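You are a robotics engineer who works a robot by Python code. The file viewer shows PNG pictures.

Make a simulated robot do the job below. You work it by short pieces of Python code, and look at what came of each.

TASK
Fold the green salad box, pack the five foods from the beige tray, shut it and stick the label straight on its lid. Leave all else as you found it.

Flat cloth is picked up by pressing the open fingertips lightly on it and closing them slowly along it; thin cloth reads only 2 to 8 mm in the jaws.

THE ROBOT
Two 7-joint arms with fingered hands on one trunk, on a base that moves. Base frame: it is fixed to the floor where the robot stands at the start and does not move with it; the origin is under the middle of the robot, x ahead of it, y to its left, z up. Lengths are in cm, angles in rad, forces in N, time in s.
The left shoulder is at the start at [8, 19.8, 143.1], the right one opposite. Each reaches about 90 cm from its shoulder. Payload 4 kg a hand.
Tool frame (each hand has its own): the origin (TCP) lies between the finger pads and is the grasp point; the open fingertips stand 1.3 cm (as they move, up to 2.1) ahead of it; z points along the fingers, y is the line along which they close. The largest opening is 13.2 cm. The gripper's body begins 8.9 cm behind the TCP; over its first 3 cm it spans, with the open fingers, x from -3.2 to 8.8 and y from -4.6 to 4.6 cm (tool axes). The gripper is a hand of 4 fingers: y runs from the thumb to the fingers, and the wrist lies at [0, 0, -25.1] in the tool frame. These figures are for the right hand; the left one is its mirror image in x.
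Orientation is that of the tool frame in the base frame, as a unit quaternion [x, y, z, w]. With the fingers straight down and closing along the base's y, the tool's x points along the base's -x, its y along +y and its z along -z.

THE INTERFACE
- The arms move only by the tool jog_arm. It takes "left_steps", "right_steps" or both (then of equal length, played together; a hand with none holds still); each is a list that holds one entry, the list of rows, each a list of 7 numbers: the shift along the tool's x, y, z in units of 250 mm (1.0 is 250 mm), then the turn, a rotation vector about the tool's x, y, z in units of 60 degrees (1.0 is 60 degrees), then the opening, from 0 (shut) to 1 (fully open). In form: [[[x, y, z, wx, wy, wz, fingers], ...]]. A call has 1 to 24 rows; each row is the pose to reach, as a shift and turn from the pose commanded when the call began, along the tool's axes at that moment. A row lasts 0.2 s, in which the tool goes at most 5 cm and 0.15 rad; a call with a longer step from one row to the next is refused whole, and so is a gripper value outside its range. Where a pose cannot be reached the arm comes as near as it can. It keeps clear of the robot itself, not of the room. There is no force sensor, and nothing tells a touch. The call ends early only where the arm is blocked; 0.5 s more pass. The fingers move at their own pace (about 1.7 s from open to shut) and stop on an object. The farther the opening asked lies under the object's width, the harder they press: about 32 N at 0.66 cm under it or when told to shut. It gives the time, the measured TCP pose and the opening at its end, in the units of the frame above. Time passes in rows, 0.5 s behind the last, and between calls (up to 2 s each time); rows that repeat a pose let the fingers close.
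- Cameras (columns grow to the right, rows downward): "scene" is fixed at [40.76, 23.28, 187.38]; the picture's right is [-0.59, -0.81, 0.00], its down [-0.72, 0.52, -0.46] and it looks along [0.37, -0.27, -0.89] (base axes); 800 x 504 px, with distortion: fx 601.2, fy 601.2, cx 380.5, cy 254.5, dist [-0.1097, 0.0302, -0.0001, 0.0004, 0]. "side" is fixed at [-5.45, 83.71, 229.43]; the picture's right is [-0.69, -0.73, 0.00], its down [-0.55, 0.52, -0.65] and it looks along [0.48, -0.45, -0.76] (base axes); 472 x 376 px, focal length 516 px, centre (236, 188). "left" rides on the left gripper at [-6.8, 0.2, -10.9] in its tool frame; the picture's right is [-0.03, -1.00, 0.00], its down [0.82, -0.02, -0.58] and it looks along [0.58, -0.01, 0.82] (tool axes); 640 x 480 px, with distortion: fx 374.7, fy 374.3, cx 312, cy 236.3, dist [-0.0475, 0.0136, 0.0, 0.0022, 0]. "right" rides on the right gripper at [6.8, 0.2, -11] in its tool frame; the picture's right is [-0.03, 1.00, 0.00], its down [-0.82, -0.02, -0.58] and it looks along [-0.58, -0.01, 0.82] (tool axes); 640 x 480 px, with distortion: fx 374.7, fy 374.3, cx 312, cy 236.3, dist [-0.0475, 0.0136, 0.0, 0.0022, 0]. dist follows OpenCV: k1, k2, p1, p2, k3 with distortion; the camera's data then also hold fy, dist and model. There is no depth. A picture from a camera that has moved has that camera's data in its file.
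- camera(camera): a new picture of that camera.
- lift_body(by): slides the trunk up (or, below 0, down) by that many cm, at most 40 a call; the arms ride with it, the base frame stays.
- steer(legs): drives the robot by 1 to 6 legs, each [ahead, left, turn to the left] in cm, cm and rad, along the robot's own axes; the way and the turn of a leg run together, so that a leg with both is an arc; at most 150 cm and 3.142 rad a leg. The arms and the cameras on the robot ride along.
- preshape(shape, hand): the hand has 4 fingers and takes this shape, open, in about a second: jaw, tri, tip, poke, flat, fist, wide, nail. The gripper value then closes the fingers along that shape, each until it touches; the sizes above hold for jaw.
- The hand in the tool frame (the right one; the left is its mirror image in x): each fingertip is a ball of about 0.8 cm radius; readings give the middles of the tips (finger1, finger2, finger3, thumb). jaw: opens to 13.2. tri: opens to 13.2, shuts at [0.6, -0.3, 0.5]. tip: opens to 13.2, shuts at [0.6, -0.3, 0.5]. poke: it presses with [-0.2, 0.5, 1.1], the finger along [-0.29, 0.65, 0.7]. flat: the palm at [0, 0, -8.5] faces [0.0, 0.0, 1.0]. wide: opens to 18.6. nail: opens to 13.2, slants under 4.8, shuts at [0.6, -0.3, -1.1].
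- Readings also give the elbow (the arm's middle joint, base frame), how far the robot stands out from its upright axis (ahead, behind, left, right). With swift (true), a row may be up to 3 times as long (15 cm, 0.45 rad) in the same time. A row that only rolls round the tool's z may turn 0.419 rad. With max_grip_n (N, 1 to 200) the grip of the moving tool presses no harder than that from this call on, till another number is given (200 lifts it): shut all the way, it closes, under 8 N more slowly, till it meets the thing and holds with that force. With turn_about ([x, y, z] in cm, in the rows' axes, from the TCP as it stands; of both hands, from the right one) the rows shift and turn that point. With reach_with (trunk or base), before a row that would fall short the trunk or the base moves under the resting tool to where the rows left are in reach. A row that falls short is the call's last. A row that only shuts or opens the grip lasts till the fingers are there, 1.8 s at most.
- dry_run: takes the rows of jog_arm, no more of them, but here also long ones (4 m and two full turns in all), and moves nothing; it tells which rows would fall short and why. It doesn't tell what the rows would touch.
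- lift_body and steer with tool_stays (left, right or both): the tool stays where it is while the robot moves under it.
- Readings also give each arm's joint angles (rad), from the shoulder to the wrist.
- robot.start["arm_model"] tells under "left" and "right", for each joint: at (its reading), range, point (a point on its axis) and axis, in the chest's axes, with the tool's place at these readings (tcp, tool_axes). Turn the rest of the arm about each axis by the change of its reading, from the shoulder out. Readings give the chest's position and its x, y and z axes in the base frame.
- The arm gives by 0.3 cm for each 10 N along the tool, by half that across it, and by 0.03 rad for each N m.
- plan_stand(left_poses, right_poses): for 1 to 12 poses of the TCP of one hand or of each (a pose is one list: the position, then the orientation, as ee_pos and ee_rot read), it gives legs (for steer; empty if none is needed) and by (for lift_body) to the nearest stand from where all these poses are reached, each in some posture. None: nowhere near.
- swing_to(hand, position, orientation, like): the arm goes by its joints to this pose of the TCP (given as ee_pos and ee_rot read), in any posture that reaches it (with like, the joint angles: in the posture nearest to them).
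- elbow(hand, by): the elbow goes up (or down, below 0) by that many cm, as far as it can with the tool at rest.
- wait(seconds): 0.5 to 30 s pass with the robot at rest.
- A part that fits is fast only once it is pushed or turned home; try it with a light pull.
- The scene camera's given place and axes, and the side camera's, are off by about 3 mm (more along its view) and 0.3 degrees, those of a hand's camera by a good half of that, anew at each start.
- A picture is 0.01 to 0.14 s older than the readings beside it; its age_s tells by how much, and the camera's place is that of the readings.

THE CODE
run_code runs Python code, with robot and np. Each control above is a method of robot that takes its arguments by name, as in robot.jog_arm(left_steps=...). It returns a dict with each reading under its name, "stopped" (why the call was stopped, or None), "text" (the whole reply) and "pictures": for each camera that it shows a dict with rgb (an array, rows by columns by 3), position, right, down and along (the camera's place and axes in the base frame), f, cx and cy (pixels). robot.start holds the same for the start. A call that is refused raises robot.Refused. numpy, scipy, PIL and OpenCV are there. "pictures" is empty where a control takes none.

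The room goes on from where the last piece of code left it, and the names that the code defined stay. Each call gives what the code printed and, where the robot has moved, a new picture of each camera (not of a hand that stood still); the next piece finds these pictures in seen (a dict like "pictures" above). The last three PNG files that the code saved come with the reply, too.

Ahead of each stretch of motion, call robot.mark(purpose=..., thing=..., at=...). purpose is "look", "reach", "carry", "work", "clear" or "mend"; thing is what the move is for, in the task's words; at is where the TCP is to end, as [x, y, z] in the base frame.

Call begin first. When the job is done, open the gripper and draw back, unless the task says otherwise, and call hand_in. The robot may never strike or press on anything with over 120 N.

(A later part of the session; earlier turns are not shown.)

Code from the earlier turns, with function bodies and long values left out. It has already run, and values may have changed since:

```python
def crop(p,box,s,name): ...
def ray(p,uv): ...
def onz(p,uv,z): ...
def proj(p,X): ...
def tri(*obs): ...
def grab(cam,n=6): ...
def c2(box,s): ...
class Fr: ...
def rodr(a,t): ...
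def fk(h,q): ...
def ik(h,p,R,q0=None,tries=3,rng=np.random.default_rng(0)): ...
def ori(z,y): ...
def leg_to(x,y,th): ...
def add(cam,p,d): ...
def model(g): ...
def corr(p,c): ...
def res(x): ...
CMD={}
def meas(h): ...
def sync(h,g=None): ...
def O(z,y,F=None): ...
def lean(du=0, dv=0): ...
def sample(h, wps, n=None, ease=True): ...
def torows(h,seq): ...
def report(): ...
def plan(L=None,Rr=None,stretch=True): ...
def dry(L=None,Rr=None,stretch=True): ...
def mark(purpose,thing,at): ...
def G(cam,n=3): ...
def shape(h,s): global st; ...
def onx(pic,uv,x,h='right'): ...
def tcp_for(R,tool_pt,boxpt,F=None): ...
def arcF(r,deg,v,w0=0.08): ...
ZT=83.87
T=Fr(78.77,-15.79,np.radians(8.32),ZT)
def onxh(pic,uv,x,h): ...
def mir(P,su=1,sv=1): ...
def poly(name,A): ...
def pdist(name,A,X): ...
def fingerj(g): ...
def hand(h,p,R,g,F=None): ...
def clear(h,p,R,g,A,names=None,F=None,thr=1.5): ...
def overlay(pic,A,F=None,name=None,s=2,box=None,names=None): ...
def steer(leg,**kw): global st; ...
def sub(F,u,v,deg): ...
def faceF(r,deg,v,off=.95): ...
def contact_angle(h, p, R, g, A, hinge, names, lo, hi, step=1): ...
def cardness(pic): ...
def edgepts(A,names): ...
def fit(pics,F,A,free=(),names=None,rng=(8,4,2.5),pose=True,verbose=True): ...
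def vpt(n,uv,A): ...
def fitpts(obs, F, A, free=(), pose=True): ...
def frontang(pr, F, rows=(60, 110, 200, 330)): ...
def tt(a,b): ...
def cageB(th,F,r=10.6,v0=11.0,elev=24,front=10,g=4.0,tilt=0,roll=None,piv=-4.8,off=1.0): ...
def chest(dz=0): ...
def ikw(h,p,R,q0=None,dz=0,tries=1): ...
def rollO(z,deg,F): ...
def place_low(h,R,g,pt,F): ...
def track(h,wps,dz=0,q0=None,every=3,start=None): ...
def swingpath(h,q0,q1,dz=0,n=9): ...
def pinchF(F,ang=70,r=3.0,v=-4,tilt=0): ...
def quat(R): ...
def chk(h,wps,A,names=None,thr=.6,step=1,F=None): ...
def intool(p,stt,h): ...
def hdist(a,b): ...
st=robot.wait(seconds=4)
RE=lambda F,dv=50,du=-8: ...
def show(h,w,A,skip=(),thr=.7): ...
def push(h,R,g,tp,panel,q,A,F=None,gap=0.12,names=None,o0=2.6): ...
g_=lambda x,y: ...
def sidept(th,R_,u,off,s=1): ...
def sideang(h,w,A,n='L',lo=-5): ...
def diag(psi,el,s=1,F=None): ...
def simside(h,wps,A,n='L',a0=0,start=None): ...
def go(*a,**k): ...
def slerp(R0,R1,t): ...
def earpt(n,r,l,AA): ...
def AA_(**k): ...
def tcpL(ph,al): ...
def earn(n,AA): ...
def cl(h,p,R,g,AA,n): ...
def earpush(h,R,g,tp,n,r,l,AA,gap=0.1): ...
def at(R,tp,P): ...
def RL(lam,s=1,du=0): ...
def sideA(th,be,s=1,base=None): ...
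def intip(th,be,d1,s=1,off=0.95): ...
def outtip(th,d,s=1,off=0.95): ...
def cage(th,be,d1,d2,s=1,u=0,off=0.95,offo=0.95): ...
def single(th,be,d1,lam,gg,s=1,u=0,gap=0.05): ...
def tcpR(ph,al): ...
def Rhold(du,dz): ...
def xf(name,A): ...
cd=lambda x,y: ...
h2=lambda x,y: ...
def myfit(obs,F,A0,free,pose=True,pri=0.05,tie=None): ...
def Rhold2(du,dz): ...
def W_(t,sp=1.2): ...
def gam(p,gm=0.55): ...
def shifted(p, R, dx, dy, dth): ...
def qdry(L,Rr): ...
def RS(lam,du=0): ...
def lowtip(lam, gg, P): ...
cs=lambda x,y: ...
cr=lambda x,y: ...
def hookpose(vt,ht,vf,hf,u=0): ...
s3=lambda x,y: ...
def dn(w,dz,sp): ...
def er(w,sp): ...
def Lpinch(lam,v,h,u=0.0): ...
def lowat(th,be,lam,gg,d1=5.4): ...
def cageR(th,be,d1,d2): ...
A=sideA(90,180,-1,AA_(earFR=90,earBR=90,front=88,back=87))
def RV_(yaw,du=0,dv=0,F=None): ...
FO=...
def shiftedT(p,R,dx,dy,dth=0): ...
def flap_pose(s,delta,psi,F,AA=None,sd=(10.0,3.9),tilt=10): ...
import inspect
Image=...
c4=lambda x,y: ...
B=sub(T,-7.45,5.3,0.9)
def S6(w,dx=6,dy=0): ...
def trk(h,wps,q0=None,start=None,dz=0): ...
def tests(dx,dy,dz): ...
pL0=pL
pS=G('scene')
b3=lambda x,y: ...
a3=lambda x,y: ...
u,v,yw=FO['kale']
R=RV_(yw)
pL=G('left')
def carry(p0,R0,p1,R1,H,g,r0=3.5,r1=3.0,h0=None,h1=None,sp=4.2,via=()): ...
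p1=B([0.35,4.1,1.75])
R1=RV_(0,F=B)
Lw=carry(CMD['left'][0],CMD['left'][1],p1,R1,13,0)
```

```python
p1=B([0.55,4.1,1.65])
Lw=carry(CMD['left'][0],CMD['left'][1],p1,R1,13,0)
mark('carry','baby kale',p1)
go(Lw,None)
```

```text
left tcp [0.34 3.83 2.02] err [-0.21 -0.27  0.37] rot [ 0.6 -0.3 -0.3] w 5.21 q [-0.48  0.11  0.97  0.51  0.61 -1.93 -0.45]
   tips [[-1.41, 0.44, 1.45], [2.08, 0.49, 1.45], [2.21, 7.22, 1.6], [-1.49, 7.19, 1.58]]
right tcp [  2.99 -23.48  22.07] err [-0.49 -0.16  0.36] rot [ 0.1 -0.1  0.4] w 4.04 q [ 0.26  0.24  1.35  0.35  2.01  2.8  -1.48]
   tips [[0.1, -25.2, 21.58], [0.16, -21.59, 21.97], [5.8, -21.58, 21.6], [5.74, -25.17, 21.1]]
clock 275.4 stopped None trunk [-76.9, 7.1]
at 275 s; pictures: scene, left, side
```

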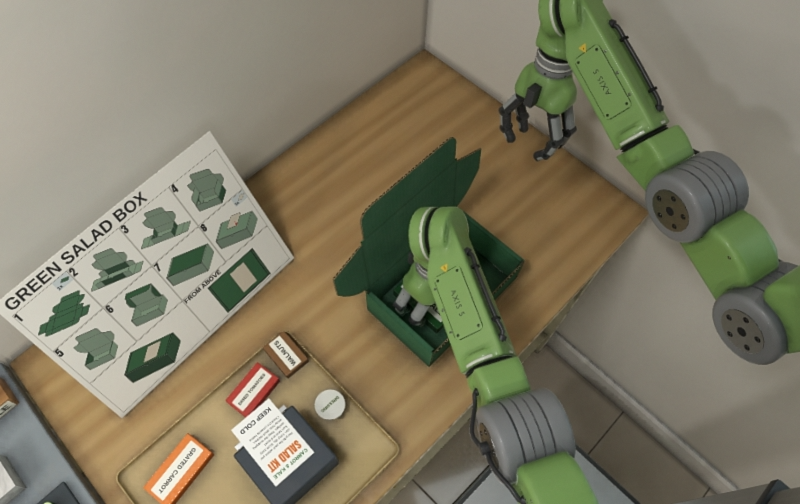

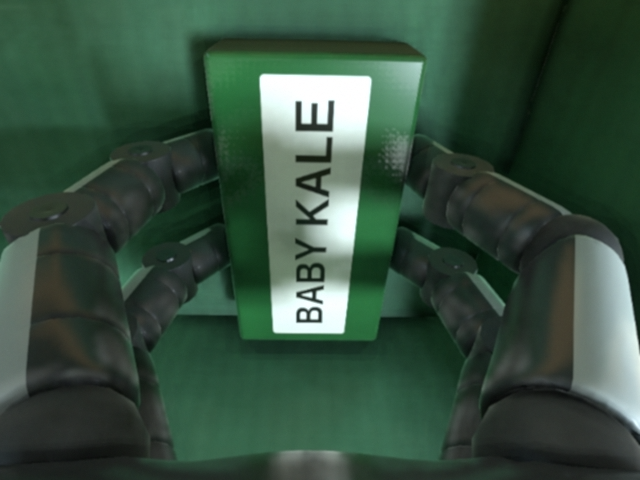

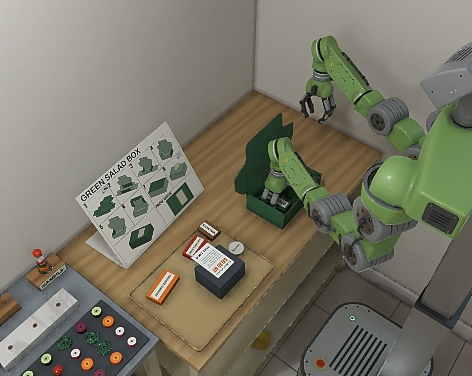

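```python
FO['carrot']=(0.7,59.7,100.5)
u,v,yw=FO['carrot'];R=RV_(yw);R0=CMD['left'][1];b0=B.inv(CMD['left'][0])
Lw=[(B([b0[0],b0[1],3.0]),R0,6.9,-1),(B([b0[0]-.2,b0[1],9.5]),R0,6.9,3.5),(B([-1.2,b0[1]+2.5,12.2]),RV_(5),7.0,4),(B([-2,22,13]),RV_(38),7.2,4.2),(T([-2.5,50,13]),RV_(85),7.2,4.2),(T([u,v-1.5,11]),RV_(98),7.2,4),(T([u+.2,v,7]),R,7.2,3.5),(T([u+.2,v+.1,1.65]),R,7.2,2.5)]
sv=CMD['left'][2];CMD['left'][2]=6.9
print(qdry(Lw,None),len(sample('left',Lw)));chk('left',Lw,A,thr=1.0);CMD['left'][2]=sv
```

```text
every row is in reach 20
at 275 s; pictures: scene, side
```

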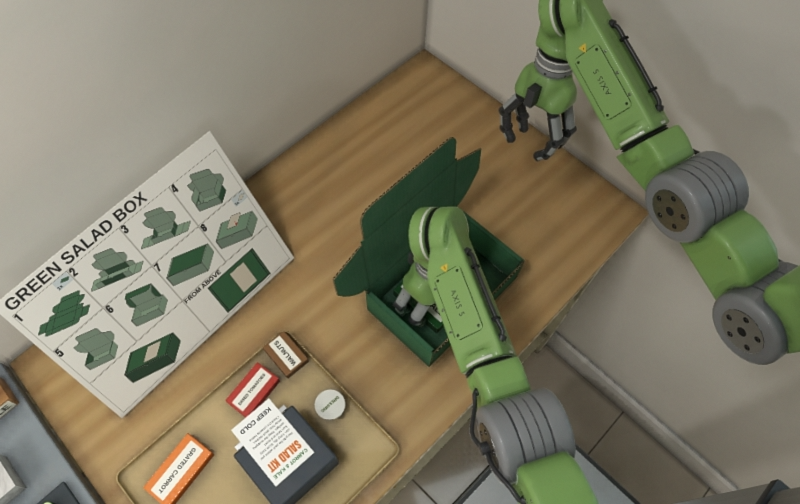

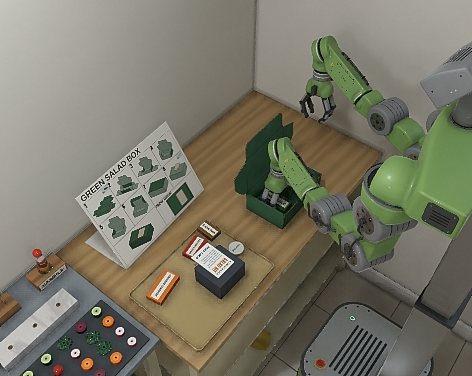

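```python
mark('clear','baby kale',B([b0[0],b0[1],9.5]))
go([(None,None,6.9,-1)],None,rep=False)
mark('reach','grated carrot',Lw[-1][0])
if go(Lw[1:],None,rep=False):
    pre=G('left'); print(T.inv(meas('left')[0]))
    Image.fromarray(pre['rgb']).save('/tmp/a.png')
    for hh in(2.4,): print(T.inv(onz(pre,(315,190),ZT+hh)))
```

```text
[ 0.605 59.771  2.37 ]
[ 0.681 58.556  2.4  ]
at 282 s; pictures: scene, left, side, a.png
```

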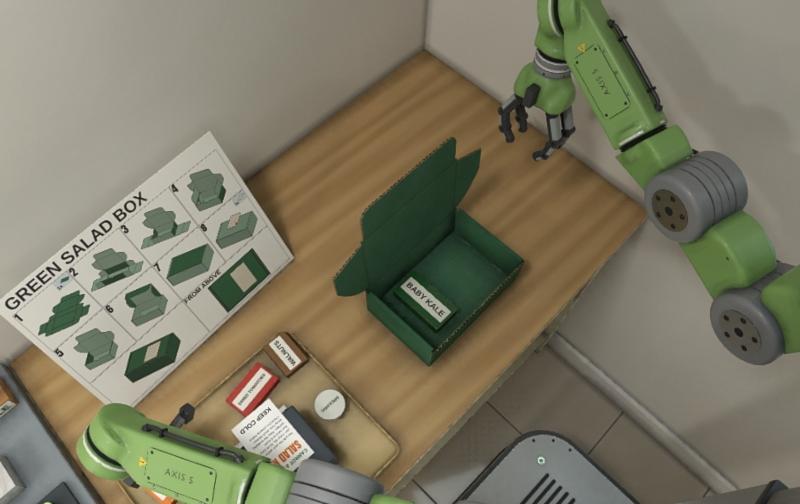

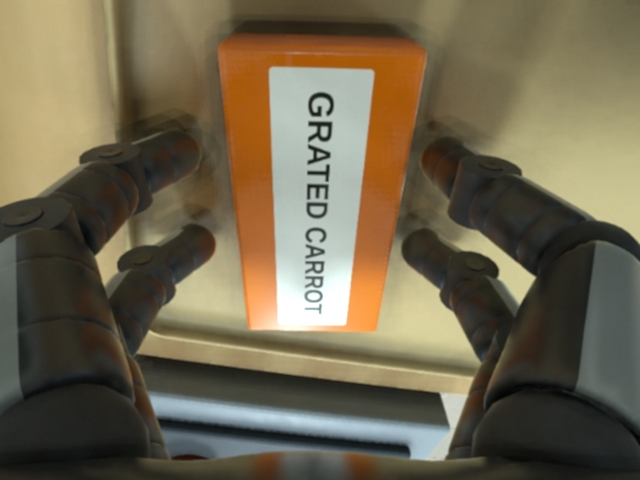

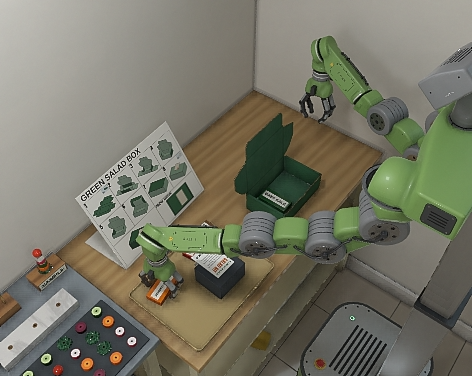

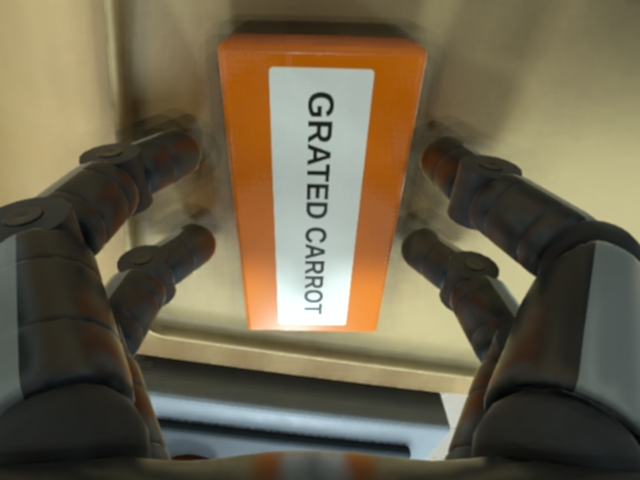

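```python
go([(None,None,0,-1)],None,rep=False,max_grip_n=12)
w=st['left_gripper_width'];print(w)
u,v,yw=FO['carrot'];p1=B([0.7,-4.2,1.65]);R1=RV_(0,F=B);R=CMD['left'][1]
Lw=[(T([u+.2,v,9]),R,0,3.5),(T([u-.3,v-1.5,12]),RV_(97),0,4),(T([-2,v-7,13]),RV_(85),0,4.2),(B([-1.5,22,13]),RV_(35),0,4.2),(B([0,2,13]),RV_(3),0,4.2),(B([.6,-3.3,12.2]),R1,0,3.5),(B([.7,-4.2,10]),R1,0,3.2),(B([.7,-4.2,3.3]),R1,0,3),(p1,R1,0,1.6)]
r=qdry(Lw,None);print(r,len(sample('left',Lw)))
print(min(hdist((p,R_,5.3),(CMD['right'][0],CMD['right'][1],4)) for p,R_,g in sample('left',Lw)))
if 4.7<w<5.8 and r.startswith('every'):
    mark('carry','grated carrot',p1); go(Lw,None)
```

```text
4.92
every row is in reach 22
(10.8, 'wrist', 'F1.4')
left tcp [ 0.42 -4.77  2.13] err [-0.28 -0.57  0.48] rot [ 0.3 -0.1 -0. ] w 4.92 q [-0.62  0.41  0.7   0.42  0.58 -1.86 -0.34]
   tips [[-1.38, -8.04, 1.63], [2.24, -8.1, 1.59], [2.19, -1.41, 1.62], [-1.43, -1.59, 1.57]]
right tcp [  3.01 -23.49  22.18] err [-0.47 -0.18  0.47] rot [ 0.1 -0.1  0.4] w 4.04 q [ 0.26  0.24  1.36  0.34  2.02  2.78 -1.47]
   tips [[0.13, -25.21, 21.69], [0.19, -21.6, 22.08], [5.82, -21.59, 21.71], [5.77, -25.19, 21.21]]
clock 288.3 stopped None trunk [-76.9, 7.1]
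at 288 s; pictures: scene, left, side
```

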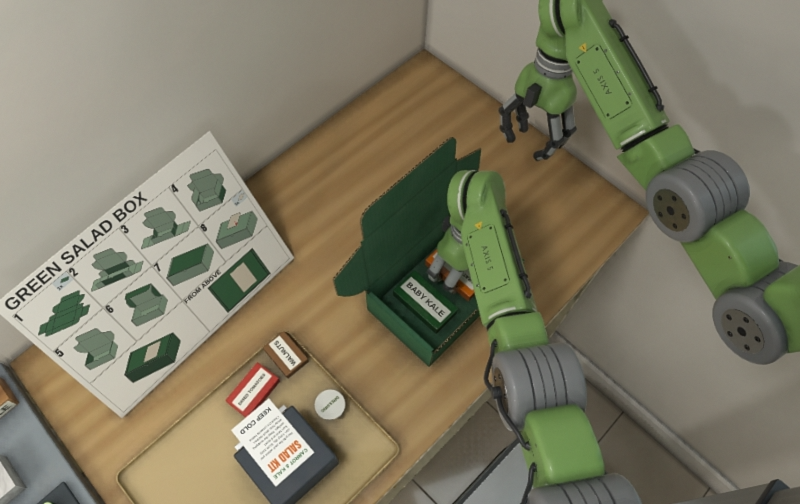

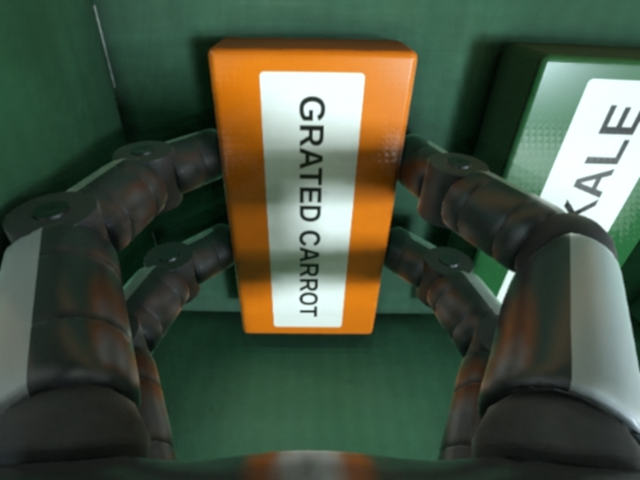

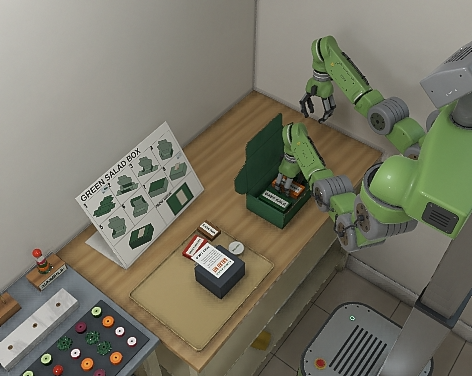

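```python
u,v,yw=FO['cup'];R=RV_(90,0,-4);R0=CMD['left'][1];b0=B.inv(CMD['left'][0])
Lw=[(B([b0[0],b0[1]+.2,3.0]),R0,6.3,-1),(B([b0[0]-.2,b0[1]+.3,9.5]),R0,6.3,3.5),(B([-1.2,b0[1]+3,12.2]),RV_(10),6.6,4),(B([-2,14,12.8]),RV_(55,0,-2),7.2,4.2),(T([u,v-2,11.5]),RV_(85,0,-4),7.4,4),(T([u+.2,v,8.5]),R,7.4,3.5)]
sv=CMD['left'][2];CMD['left'][2]=6.3
r=qdry(Lw,None);print(r,len(sample('left',Lw)));chk('left',Lw,A,thr=0.8);CMD['left'][2]=sv
if r.startswith('every'):
    mark('clear','grated carrot',B([b0[0],b0[1],9.5]))
    go([(None,None,6.3,-1)],None,rep=False)
    mark('reach','dressing cup',Lw[-1][0]); go(Lw,None); print(T.inv(meas('left')[0]))
```

```text
every row is in reach 15
left tcp [-1.2  29.01  9.05] err [-0.51 -0.2   0.55] rot [ 0.5 -0.1 -0. ] w 7.36 q [ 0.02 -0.37  1.49  0.64  0.69 -2.19  0.74]
   tips [[3.28, 27.14, 8.37], [3.25, 30.77, 8.66], [-5.59, 30.97, 8.65], [-5.67, 27.29, 8.48]]
right tcp [  3.08 -23.45  22.17] err [-0.4  -0.14  0.46] rot [ 0.  -0.   0.4] w 4.04 q [ 0.26  0.24  1.37  0.32  2.04  2.77 -1.46]
   tips [[0.19, -25.18, 21.69], [0.25, -21.57, 22.07], [5.89, -21.55, 21.69], [5.83, -25.15, 21.2]]
clock 293.3 stopped None trunk [-76.9, 7.1]
[-9.104 34.288  9.05 ]
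at 293 s; pictures: scene, left, side
```

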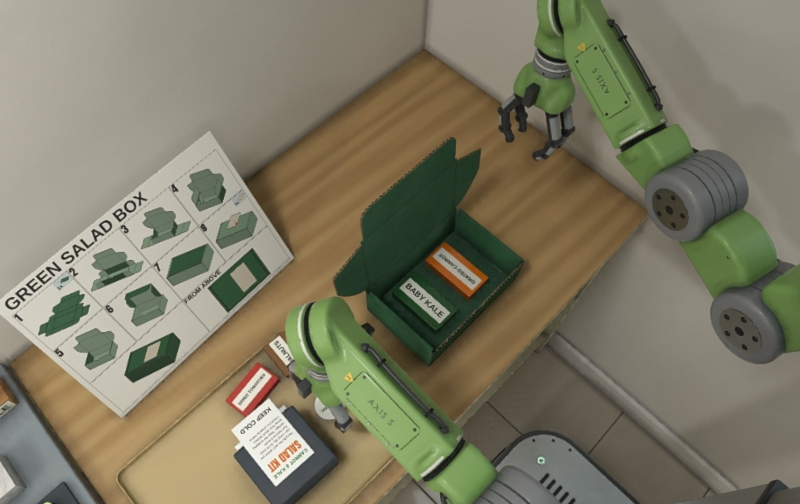

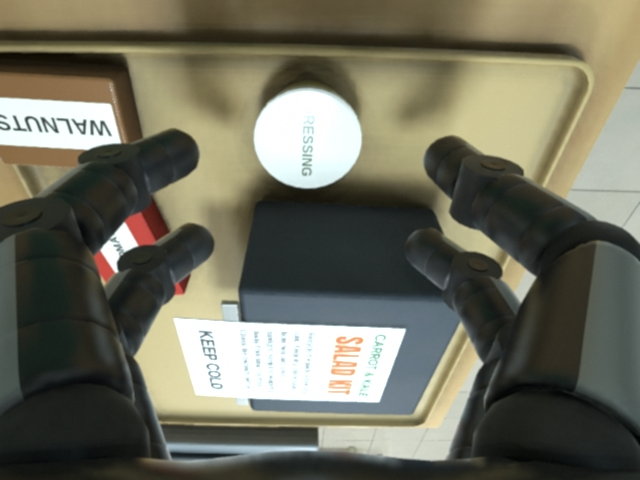

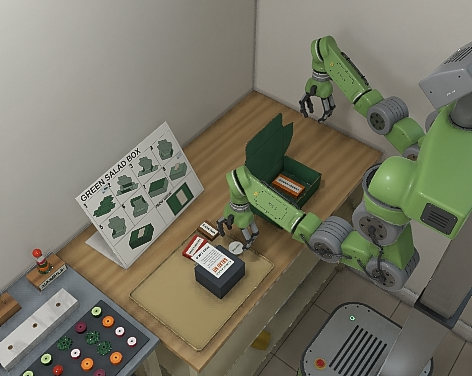

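```python
pLk=pL; pC=G('left'); pS2=G('scene')
crop(pC,(150,260,450,440),4,'/tmp/a.png'); crop(pC,(0,30,400,220),3,'/tmp/b.png')
# cup rim by white blob
import cv2
im=pC['rgb'].astype(int);m=(im.min(2)>185).astype(np.uint8);m[:80]=0;m[195:]=0;m[:,:245]=0;m[:,372:]=0
m=cv2.morphologyEx(m,cv2.MORPH_CLOSE,np.ones((7,7),np.uint8));cs,_=cv2.findContours(m,cv2.RETR_EXTERNAL,cv2.CHAIN_APPROX_NONE);c=max(cs,key=len)[:,0].astype(float)
for hh in(2.6,3.0,3.5,4.0):
    P=np.array([T.inv(onz(pC,q,ZT+hh))[:2] for q in c]);M=np.c_[2*P,np.ones(len(P))];s=np.linalg.lstsq(M,(P**2).sum(1),rcond=None)[0];print(hh,s[:2].round(2),np.sqrt(s[2]+s[0]**2+s[1]**2).round(2),T.inv(onz(pS,(329.7,404.3),ZT+hh)).round(2))
```

```text
2.6 [-8.82 34.55] 2.54 [-8.94 34.52  2.6 ]
3.0 [-8.82 34.36] 2.48 [-9.03 34.55  3.  ]
3.5 [-8.82 34.12] 2.4 [-9.14 34.6   3.5 ]
4.0 [-8.83 33.88] 2.32 [-9.26 34.65  4.  ]
at 293 s; pictures: a.png, b.png
```

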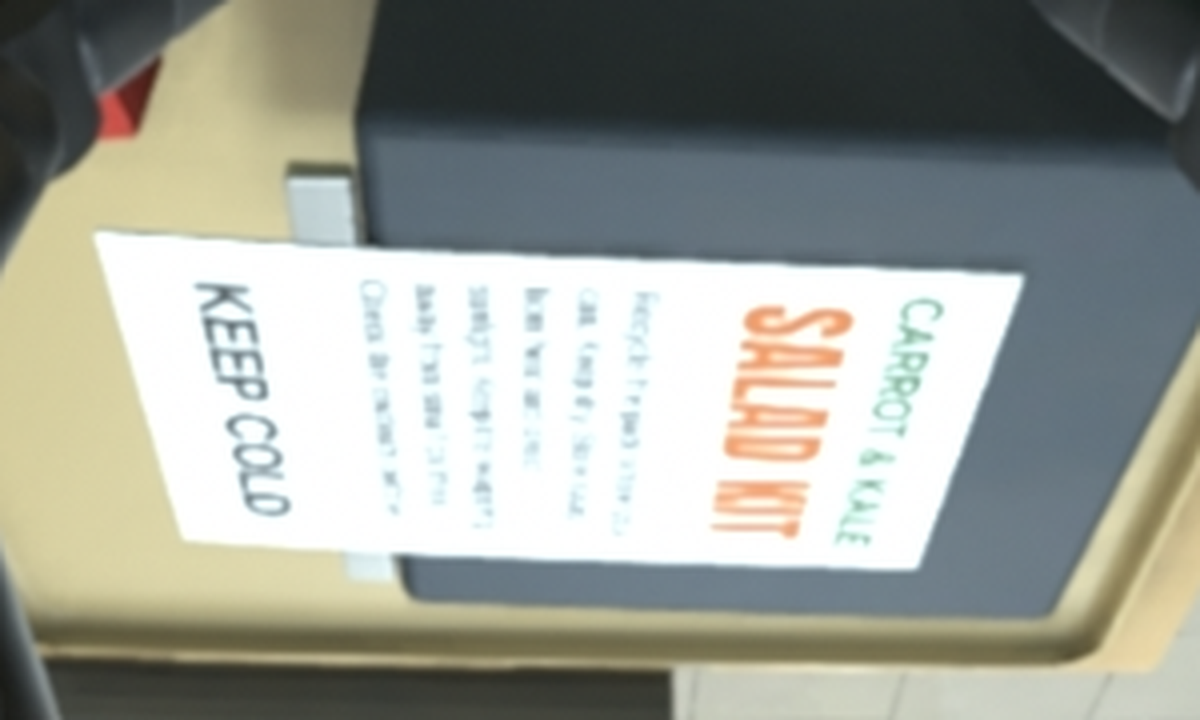

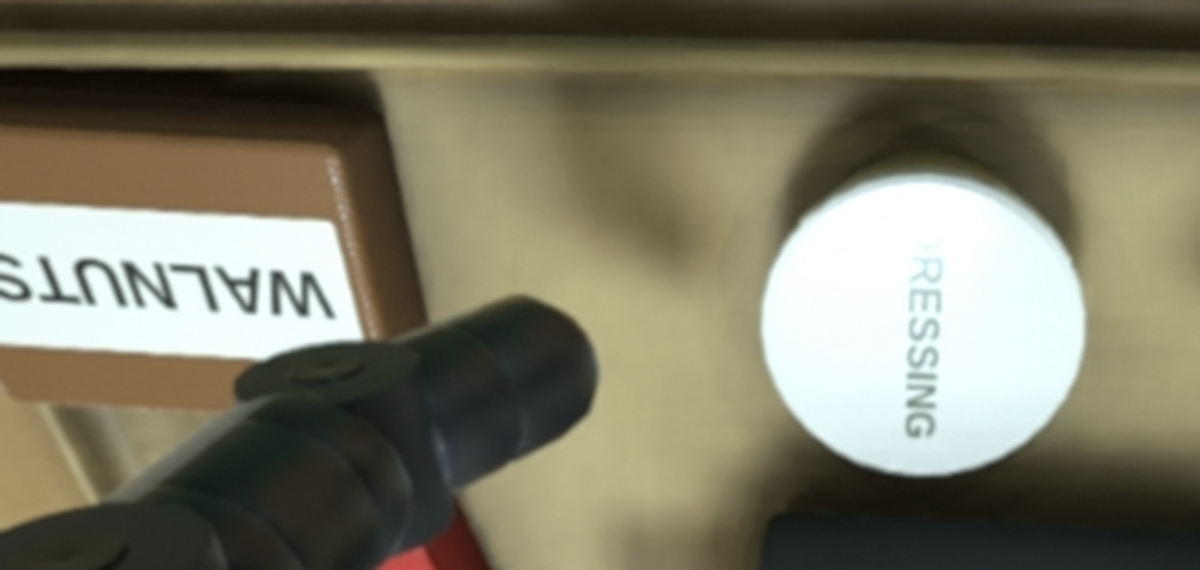

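```python
la=lambda x,y:(150+x/4-.375,260+y/4-.375); lb=lambda x,y:(x/3-1/3,30+y/3-1/3)
for hh in(7.7,7.9,8.15,8.4): print(hh,[T.inv(onz(pC,la(*q),ZT+hh))[:2].round(2).tolist() for q in [(1026,273),(918,570),(183,540),(92,229)]])
print('plate',[T.inv(onz(pC,la(*q),ZT+7.8))[:2].round(2).tolist() for q in [(288,178),(350,178),(350,580)]])
print('disp',[T.inv(onz(pC,la(*q),ZT+7.8))[:2].round(2).tolist() for q in [(356,118),(408,600),(1052,616)]])
print('wal bot',[T.inv(onz(pC,lb(*q),ZT+.35)).round(2).tolist() for q in [(382,112),(428,320),(100,98)]])
for hh in(2.4,2.8): print('wal top',[T.inv(onz(pC,lb(*q),ZT+hh)).round(2).tolist() for q in [(332,143),(380,340),(12,398),(220,410),(0,122)]])
print('rim',[T.inv(onz(pC,lb(*q),ZT+1.0)).round(2).tolist() for q in [(300,48),(900,58),(60,440)]])
```

```text
7.7 [[-14.04, 42.08], [-13.81, 49.98], [-2.07, 49.47], [-2.34, 41.59]]
7.9 [[-13.95, 41.82], [-13.72, 49.58], [-2.18, 49.07], [-2.45, 41.33]]
8.15 [[-13.84, 41.48], [-13.62, 49.07], [-2.33, 48.57], [-2.59, 41.0]]
8.4 [[-13.72, 41.14], [-13.51, 48.56], [-2.48, 48.08], [-2.74, 40.68]]
plate [[-4.96, 40.39], [-5.69, 40.37], [-4.63, 50.46]]
disp [[-5.87, 39.31], [-5.52, 51.12], [-16.25, 51.35]]
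wal bot [[0.02, 31.87, 0.35], [0.17, 35.49, 0.35], [4.62, 31.69, 0.35]]
wal top [[-0.08, 31.74, 2.4], [0.09, 34.89, 2.4], [6.92, 36.07, 2.4], [3.29, 36.24, 2.4], [4.82, 31.48, 2.4]]
wal top [[-0.28, 31.62, 2.8], [-0.13, 34.69, 2.8], [6.54, 35.85, 2.8], [3.0, 36.01, 2.8], [4.5, 31.37, 2.8]]
rim [[0.72, 30.77, 1.0], [-8.38, 30.77, 1.0], [7.72, 37.76, 1.0]]
at 293 s; pictures: none, as the robot has not moved
```

```python
print([T.inv(onz(pre,q,ZT+.35)).round(2).tolist() for q in [(232,33),(415,37)]])
for hh in(2.2,2.5,2.8): print(hh,[T.inv(onz(pre,q,ZT+hh))[:2].round(2).tolist() for q in [(218,50),(427,55),(376,331),(248,330)]])
R=RV_(90,0,-4);pg=T([-8.45,34.65,1.7])
print(qdry([(pg,R,7.0,2.5)],None))
mark('reach','dressing cup',pg)
go([(pg,R,7.0,2.5)],None,rep=False)
go([(None,None,0,-1)],None,max_grip_n=10)
print(T.inv(meas('left')[0]))
```

```text
[[4.1, 54.82, 0.35], [-1.44, 53.77, 0.35]]
2.2 [[4.12, 55.03], [-1.43, 53.99], [-3.44, 64.95], [2.08, 66.08]]
2.5 [[4.06, 54.97], [-1.34, 53.96], [-3.3, 64.62], [2.08, 65.72]]
2.8 [[4.0, 54.91], [-1.24, 53.93], [-3.15, 64.29], [2.08, 65.36]]
every row is in reach
left tcp [-0.74 29.35  2.34] err [-0.2  -0.01  0.64] rot [ 0.6 -0.1 -0. ] w 3.11 q [ 0.03 -0.3   1.29  0.63  0.57 -1.97  0.62]
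   tips [[1.81, 27.59, 1.71], [1.7, 31.14, 1.93], [-3.12, 31.17, 1.95], [-3.04, 27.6, 1.7]]
right tcp [  3.09 -23.42  22.18] err [-0.39 -0.11  0.47] rot [ 0.  -0.   0.4] w 4.04 q [ 0.26  0.24  1.37  0.32  2.04  2.77 -1.46]
   tips [[0.2, -25.15, 21.7], [0.26, -21.54, 22.08], [5.9, -21.52, 21.7], [5.84, -25.12, 21.21]]
clock 296.4 stopped None trunk [-76.9, 7.1]
[-8.649 34.636  2.34 ]
at 296 s; pictures: scene, left, side
```

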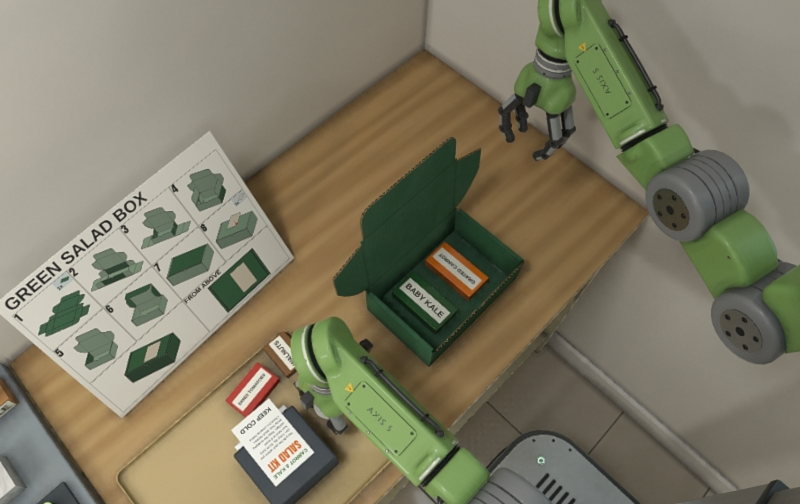

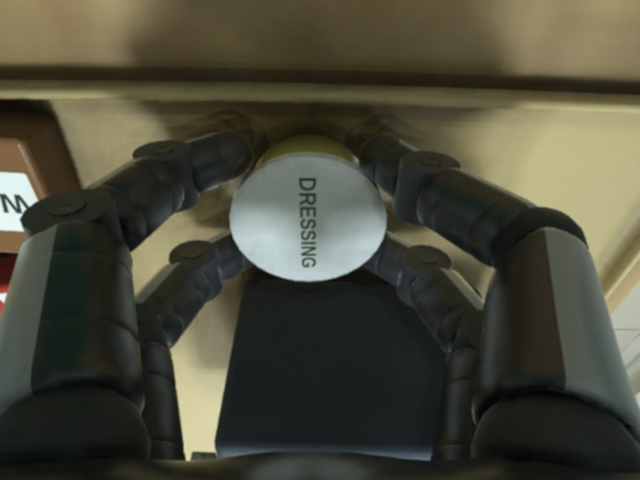

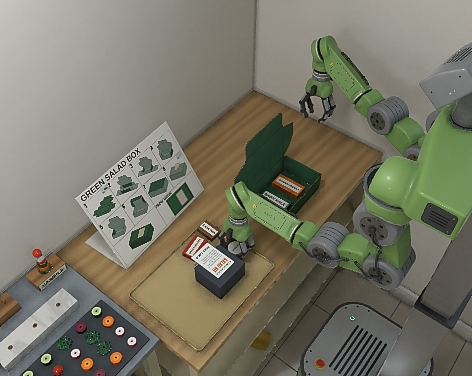

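```python
a=T.inv(CMD['left'][0]);R=CMD['left'][1];R1=RV_(0,-4,0,B);p1=B([3.45,-4.25,3.65])
Lw=[(T([a[0],a[1]-.2,7]),R,0,3.2),(T([a[0],a[1]-3,11]),RV_(80,0,-4),0,4),(B([-1.2,18,12.5]),RV_(52,-1,-2),0,4),(B([1.5,2,12.5]),RV_(6,-4,0),0,4),(B([3.2,-3.6,11]),R1,0,3.5),(B([3.45,-4.25,5.3]),R1,0,3),(p1,R1,0,1.6)]
r=qdry(Lw,None);print(r,len(sample('left',Lw)))
chk('left',[w[:2]+(3.2,)+w[3:] for w in Lw],A,thr=0.8)
print(min(hdist((p,R_,5.3),(CMD['right'][0],CMD['right'][1],4)) for p,R_,g in sample('left',Lw)))
if r.startswith('every'):
    mark('carry','dressing cup',p1); go(Lw,None)
```

```text
every row is in reach 18
(11.0, 'wrist', 'F0.8')
left tcp [ 3.24 -4.3   4.07] err [-0.21 -0.05  0.42] rot [ 0.4 -0.2 -0.3] w 2.65 q [-0.6   0.43  0.72  0.42  0.53 -1.83 -0.37]
   tips [[1.45, -6.49, 3.59], [5.0, -6.35, 3.78], [5.06, -2.35, 3.72], [1.43, -2.3, 3.48]]
right tcp [  3.01 -23.52  22.03] err [-0.47 -0.2   0.32] rot [ 0.2 -0.1  0.4] w 4.04 q [ 0.26  0.24  1.37  0.32  2.04  2.77 -1.46]
   tips [[0.12, -25.24, 21.54], [0.18, -21.63, 21.93], [5.82, -21.62, 21.55], [5.76, -25.21, 21.05]]
clock 300.5 stopped None trunk [-76.9, 7.1]
at 300 s; pictures: scene, left, side
```

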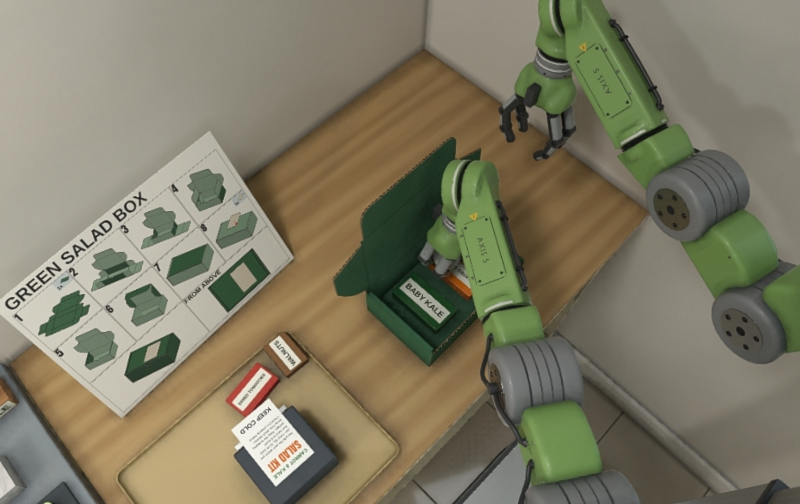

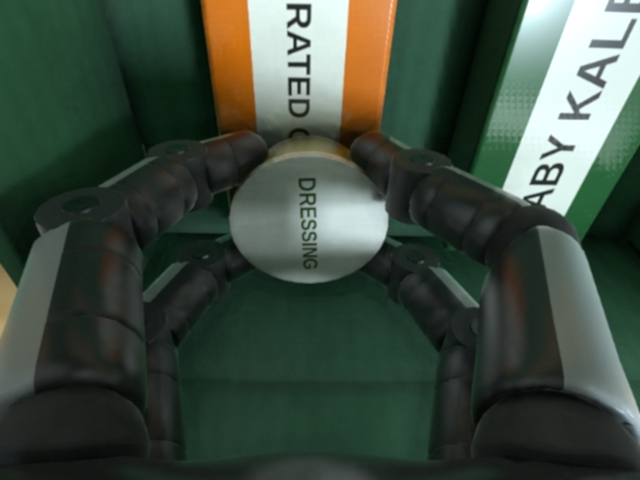

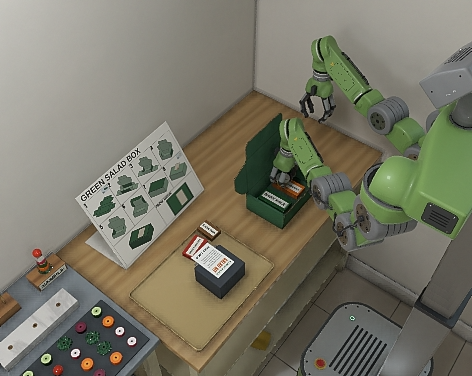

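```python
pS3=G('scene')
def prof(p,h,v0,v1,us):
    from scipy.ndimage import map_coordinates
    o=[]
    for u in us:
        P=np.array([T([u,v,h]) for v in np.linspace(v0,v1,15)]);q=proj(p,P)
        o.append(map_coordinates(p['rgb'].astype(float).mean(2),[q[:,1],q[:,0]],order=1).mean())
    return np.array(o)
import matplotlib
```

```text
Traceback (most recent call last):
  File "code156", line 9, in <module>
    import matplotlib
ModuleNotFoundError: No module named 'matplotlib'
at 300 s; pictures: none, as the robot has not moved
```

```python
from scipy.ndimage import map_coordinates
def prof(p,h,v0,v1,us):
    o=[]
    for u in us:
        P=np.array([T([u,v,h]) for v in np.linspace(v0,v1,15)]);q=proj(p,P)
        o.append(map_coordinates(p['rgb'].astype(float).mean(2),[q[:,1],q[:,0]],order=1).mean())
    return np.array(o)
us=np.arange(5,10.1,.25);print(us)
pS3=G('scene')
for n,p,v0,v1 in[('L0',pL0,56,64),('scene',pS3,50,60),('pre',pre,56,57),('C',pC,37.3,37.9)]:
    print(n,T.inv(p['position']).round(1),prof(p,1.0,v0,v1,us).round().astype(int))
crop(pre,(60,0,260,400),3,'/tmp/a.png')
```

```text
[ 5.    5.25  5.5   5.75  6.    6.25  6.5   6.75  7.    7.25  7.5   7.75  8.    8.25  8.5   8.75  9.    9.25  9.5   9.75 10.  ]
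L0 [-25.6  60.5  25.2] [174 176 176 173 170 161 138 119 112 116 149 180 181 181 183 184 183 183 182 182 180]
scene [-31.8  44.2 103.2] [160 159 157 156 152 149 143 128 108 106 136 123 125 132 136 138 141 143 144 144 143]
pre [ 1.9 52.9 13.2] [ 81  87  90  92  96  98  96  86  65  62 134 120 130 148 155 160 161 159 159 160 158]
C [-8.9 26.6 19.3] [110 122 134 136 133 128 131 108  83  78  96 145 127 132 135  99   0   0   0   0   0]
at 300 s; pictures: a.png
```

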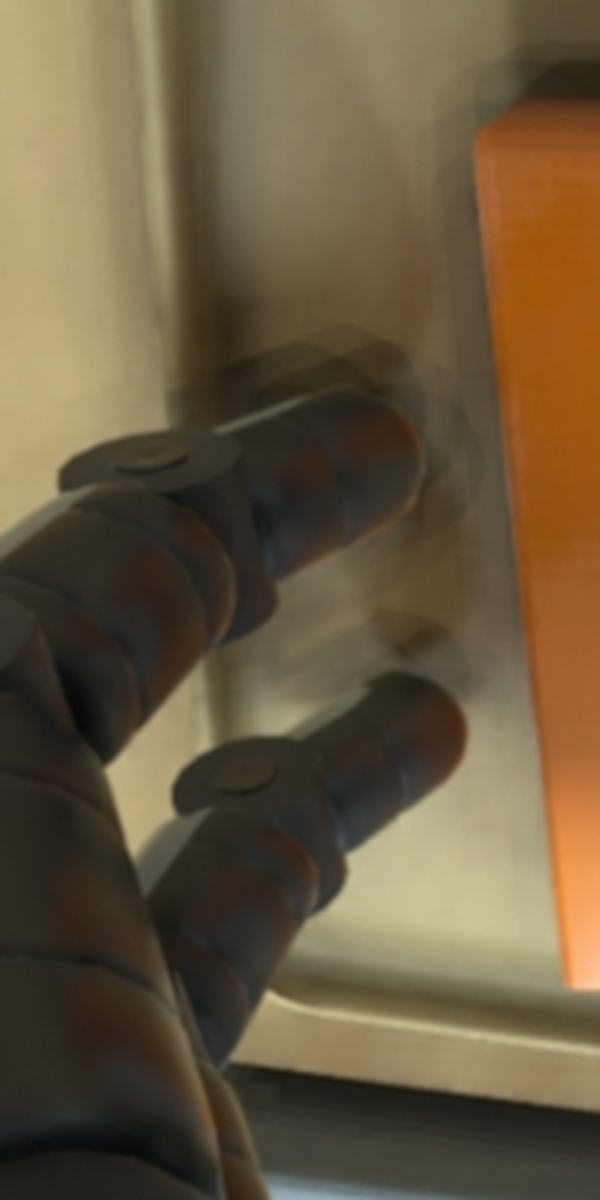

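```python
FO['walnuts']=(3.45,33.93,87.7)
u,v,yw=FO['walnuts'];R=RV_(yw,0,-3);R0=CMD['left'][1];b0=B.inv(CMD['left'][0])
Lw=[(B([b0[0],b0[1],5.0]),R0,5.6,-1),(B([b0[0]-.4,b0[1],9.5]),R0,5.6,3.5),(B([1,b0[1]+3.5,12.2]),RV_(10,-3),6.2,4),(B([-1,15,12.8]),RV_(52,0,-1),7.4,4.2),(T([-4.5,32,12.5]),RV_(80,0,-2),8.4,4),(T([1,35,11]),RV_(yw,0,-3),8.8,4),(T([u+.3,v+.2,7]),R,8.8,3.5)]
sv=CMD['left'][2];CMD['left'][2]=5.6
r=qdry(Lw,None);print(r,len(sample('left',Lw)));chk('left',Lw,A,thr=1.5);CMD['left'][2]=sv
print(clear('left',T([u,v,2.4]),R,8.8,A,thr=3))
```

```text
every row is in reach 16
0 [ 3.5 -4.2  5. ] {'topR': (1.48, 'F1.4'), 'inR': (1.48, 'F1.4')}
{'dustL': (2.37, 'cam')}
at 300 s; pictures: scene, side
```

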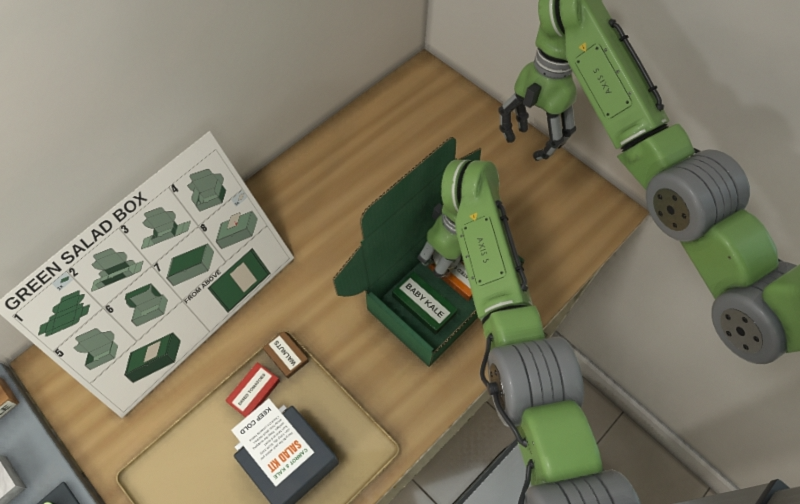

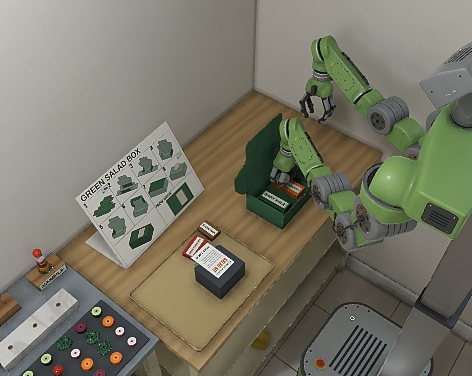

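```python
mark('clear','dressing cup',B([b0[0],b0[1],9.5]))
go([(None,None,5.6,-1)],None,rep=False)
mark('reach','walnuts',Lw[-1][0]); go(Lw,None); print(T.inv(meas('left')[0]))
pW=G('left')
```

```text
left tcp [11.3  28.42  7.36] err [-0.35 -0.23  0.36] rot [ 0.6 -0.  -0.1] w 8.69 q [ 0.02  0.36  0.96  0.3   0.58 -1.96  0.58]
   tips [[16.4, 26.38, 6.73], [16.6, 29.97, 6.85], [6.24, 30.57, 6.94], [6.03, 26.9, 6.75]]
right tcp [  3.08 -23.52  22.21] err [-0.4  -0.21  0.5 ] rot [ 0.  -0.   0.4] w 4.04 q [ 0.26  0.24  1.38  0.31  2.03  2.78 -1.46]
   tips [[0.19, -25.25, 21.73], [0.25, -21.64, 22.11], [5.89, -21.62, 21.73], [5.83, -25.22, 21.24]]
clock 307.3 stopped None trunk [-76.6, 7.4]
[ 3.4   33.895  7.36 ]
at 307 s; pictures: scene, left, side
```

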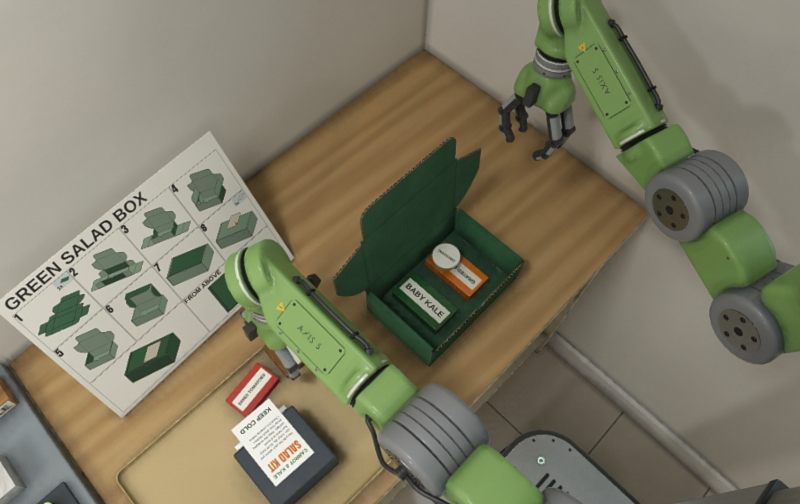

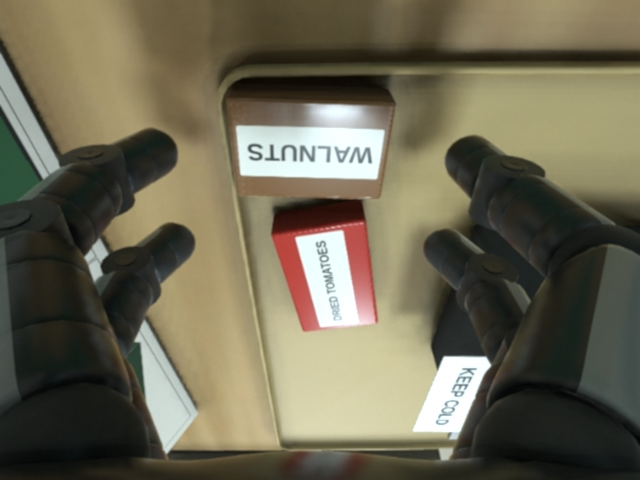

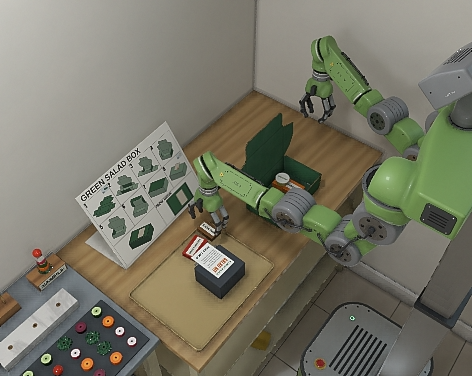

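```python
crop(pW,(200,50,420,350),4,'/tmp/a.png');crop(pW,(390,320,510,460),6,'/tmp/b.png')
```

```text
at 307 s; pictures: a.png, b.png
```

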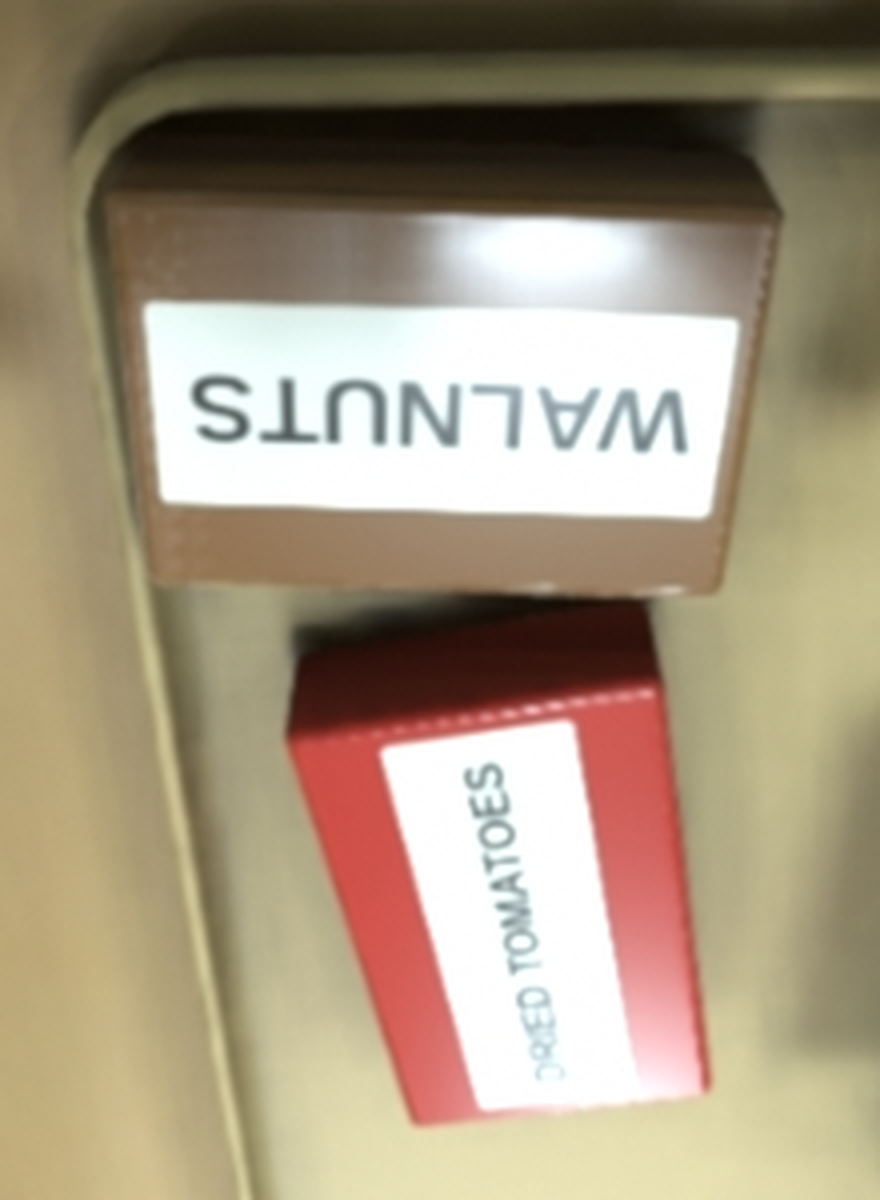

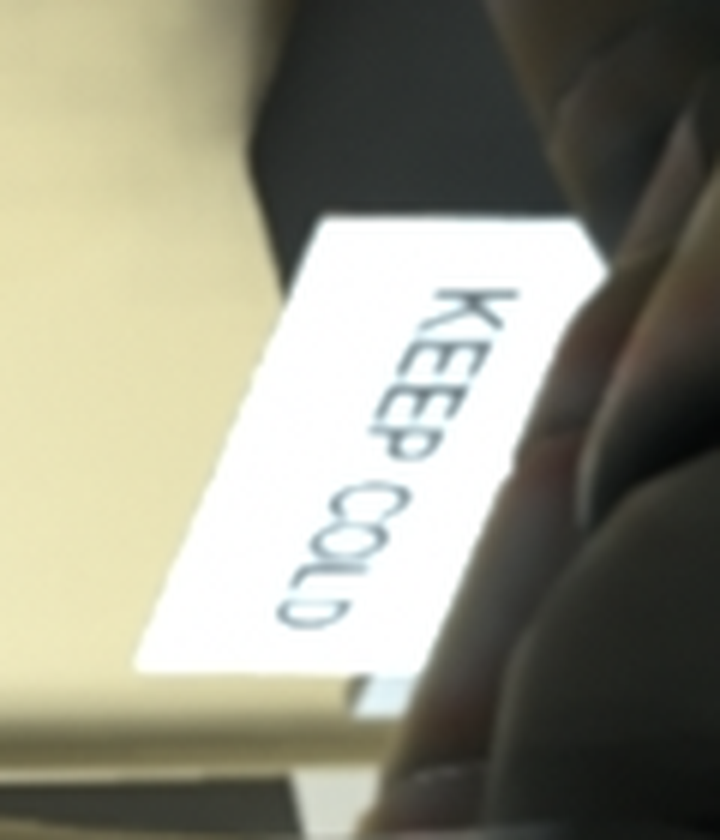

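```python
wa=lambda x,y:(200+x/4-.375,50+y/4-.375); wb=lambda x,y:(390+x/6-.42,320+y/6-.42)
for qa,qb in [((738,320),(332,220)),((712,520),(362,339))][:1]:
    X,e=tri((pW,wa(*qa)),(pC,lb(*qb)));print('wal label',T.inv(X).round(2),e)
for qa,qb in [((322,215),(92,229)),((132,670),(183,540))]:
    X,e=tri((pW,wb(*qa)),(pC,la(*qb)));print('label',T.inv(X).round(2),e)
for hh in(2.0,2.4):
    P=np.array([T.inv(onz(pW,wa(*q),ZT+hh))[:2] for q in [(103,190),(783,210),(720,597),(150,584)]]);print('wal',hh,P.round(2).tolist(),P.mean(0).round(2))
    P=np.array([T.inv(onz(pW,wa(*q),ZT+hh))[:2] for q in [(286,740),(664,685),(712,1092),(412,1127)]]);print('tom',hh,P.round(2).tolist(),P.mean(0).round(2))
print([T.inv(onz(pW,wa(*q),ZT+.35))[:2].round(2).tolist() for q in [(748,152),(300,657),(645,600)]])
```

```text
wal label [ 0.23 32.86  2.49] [array([ 0. , -0.1]), array([0. , 0.1])]
label [-2.49 41.24  7.97] [array([ 0. , -0.1]), array([-0. ,  0.1])]
label [-2.23 48.9   8.  ] [array([ 0. , -0.3]), array([-0.1,  0.2])]
wal 2.0 [[6.88, 31.52], [-0.22, 31.86], [-0.01, 36.69], [7.06, 36.37]] [ 3.43 34.11]
tom 2.0 [[5.58, 38.87], [0.59, 38.04], [-0.82, 46.44], [4.17, 47.29]] [ 2.38 42.66]
wal 2.4 [[6.78, 31.39], [-0.13, 31.72], [0.07, 36.43], [6.96, 36.12]] [ 3.42 33.92]
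tom 2.4 [[5.52, 38.55], [0.65, 37.75], [-0.72, 45.93], [4.15, 46.75]] [ 2.4  42.25]
[[-0.11, 31.77], [5.5, 38.68], [0.68, 37.81]]
at 307 s; pictures: none, as the robot has not moved
```

```python
FO['tomatoes']=(2.4,42.3,9.3)
R=CMD['left'][1];pg=T([3.65,34.1,2.0])
mark('reach','walnuts',pg)
go([(pg,R,8.2,2.2)],None)
```

```text
left tcp [11.06 28.51  2.76] err [-0.49 -0.11  0.76] rot [ 0.6 -0.  -0.1] w 8.11 q [ 0.02  0.38  0.82  0.3   0.51 -1.82  0.52]
   tips [[15.86, 26.44, 2.12], [16.03, 30.07, 2.41], [6.27, 30.65, 2.39], [6.07, 26.97, 2.12]]
right tcp [  3.05 -23.52  22.23] err [-0.43 -0.2   0.52] rot [ 0.  -0.   0.4] w 4.04 q [ 0.26  0.25  1.38  0.31  2.03  2.78 -1.46]
   tips [[0.16, -25.24, 21.75], [0.22, -21.63, 22.13], [5.86, -21.62, 21.75], [5.8, -25.21, 21.26]]
clock 308.4 stopped None trunk [-76.6, 7.4]
at 308 s; pictures: scene, left, side
```

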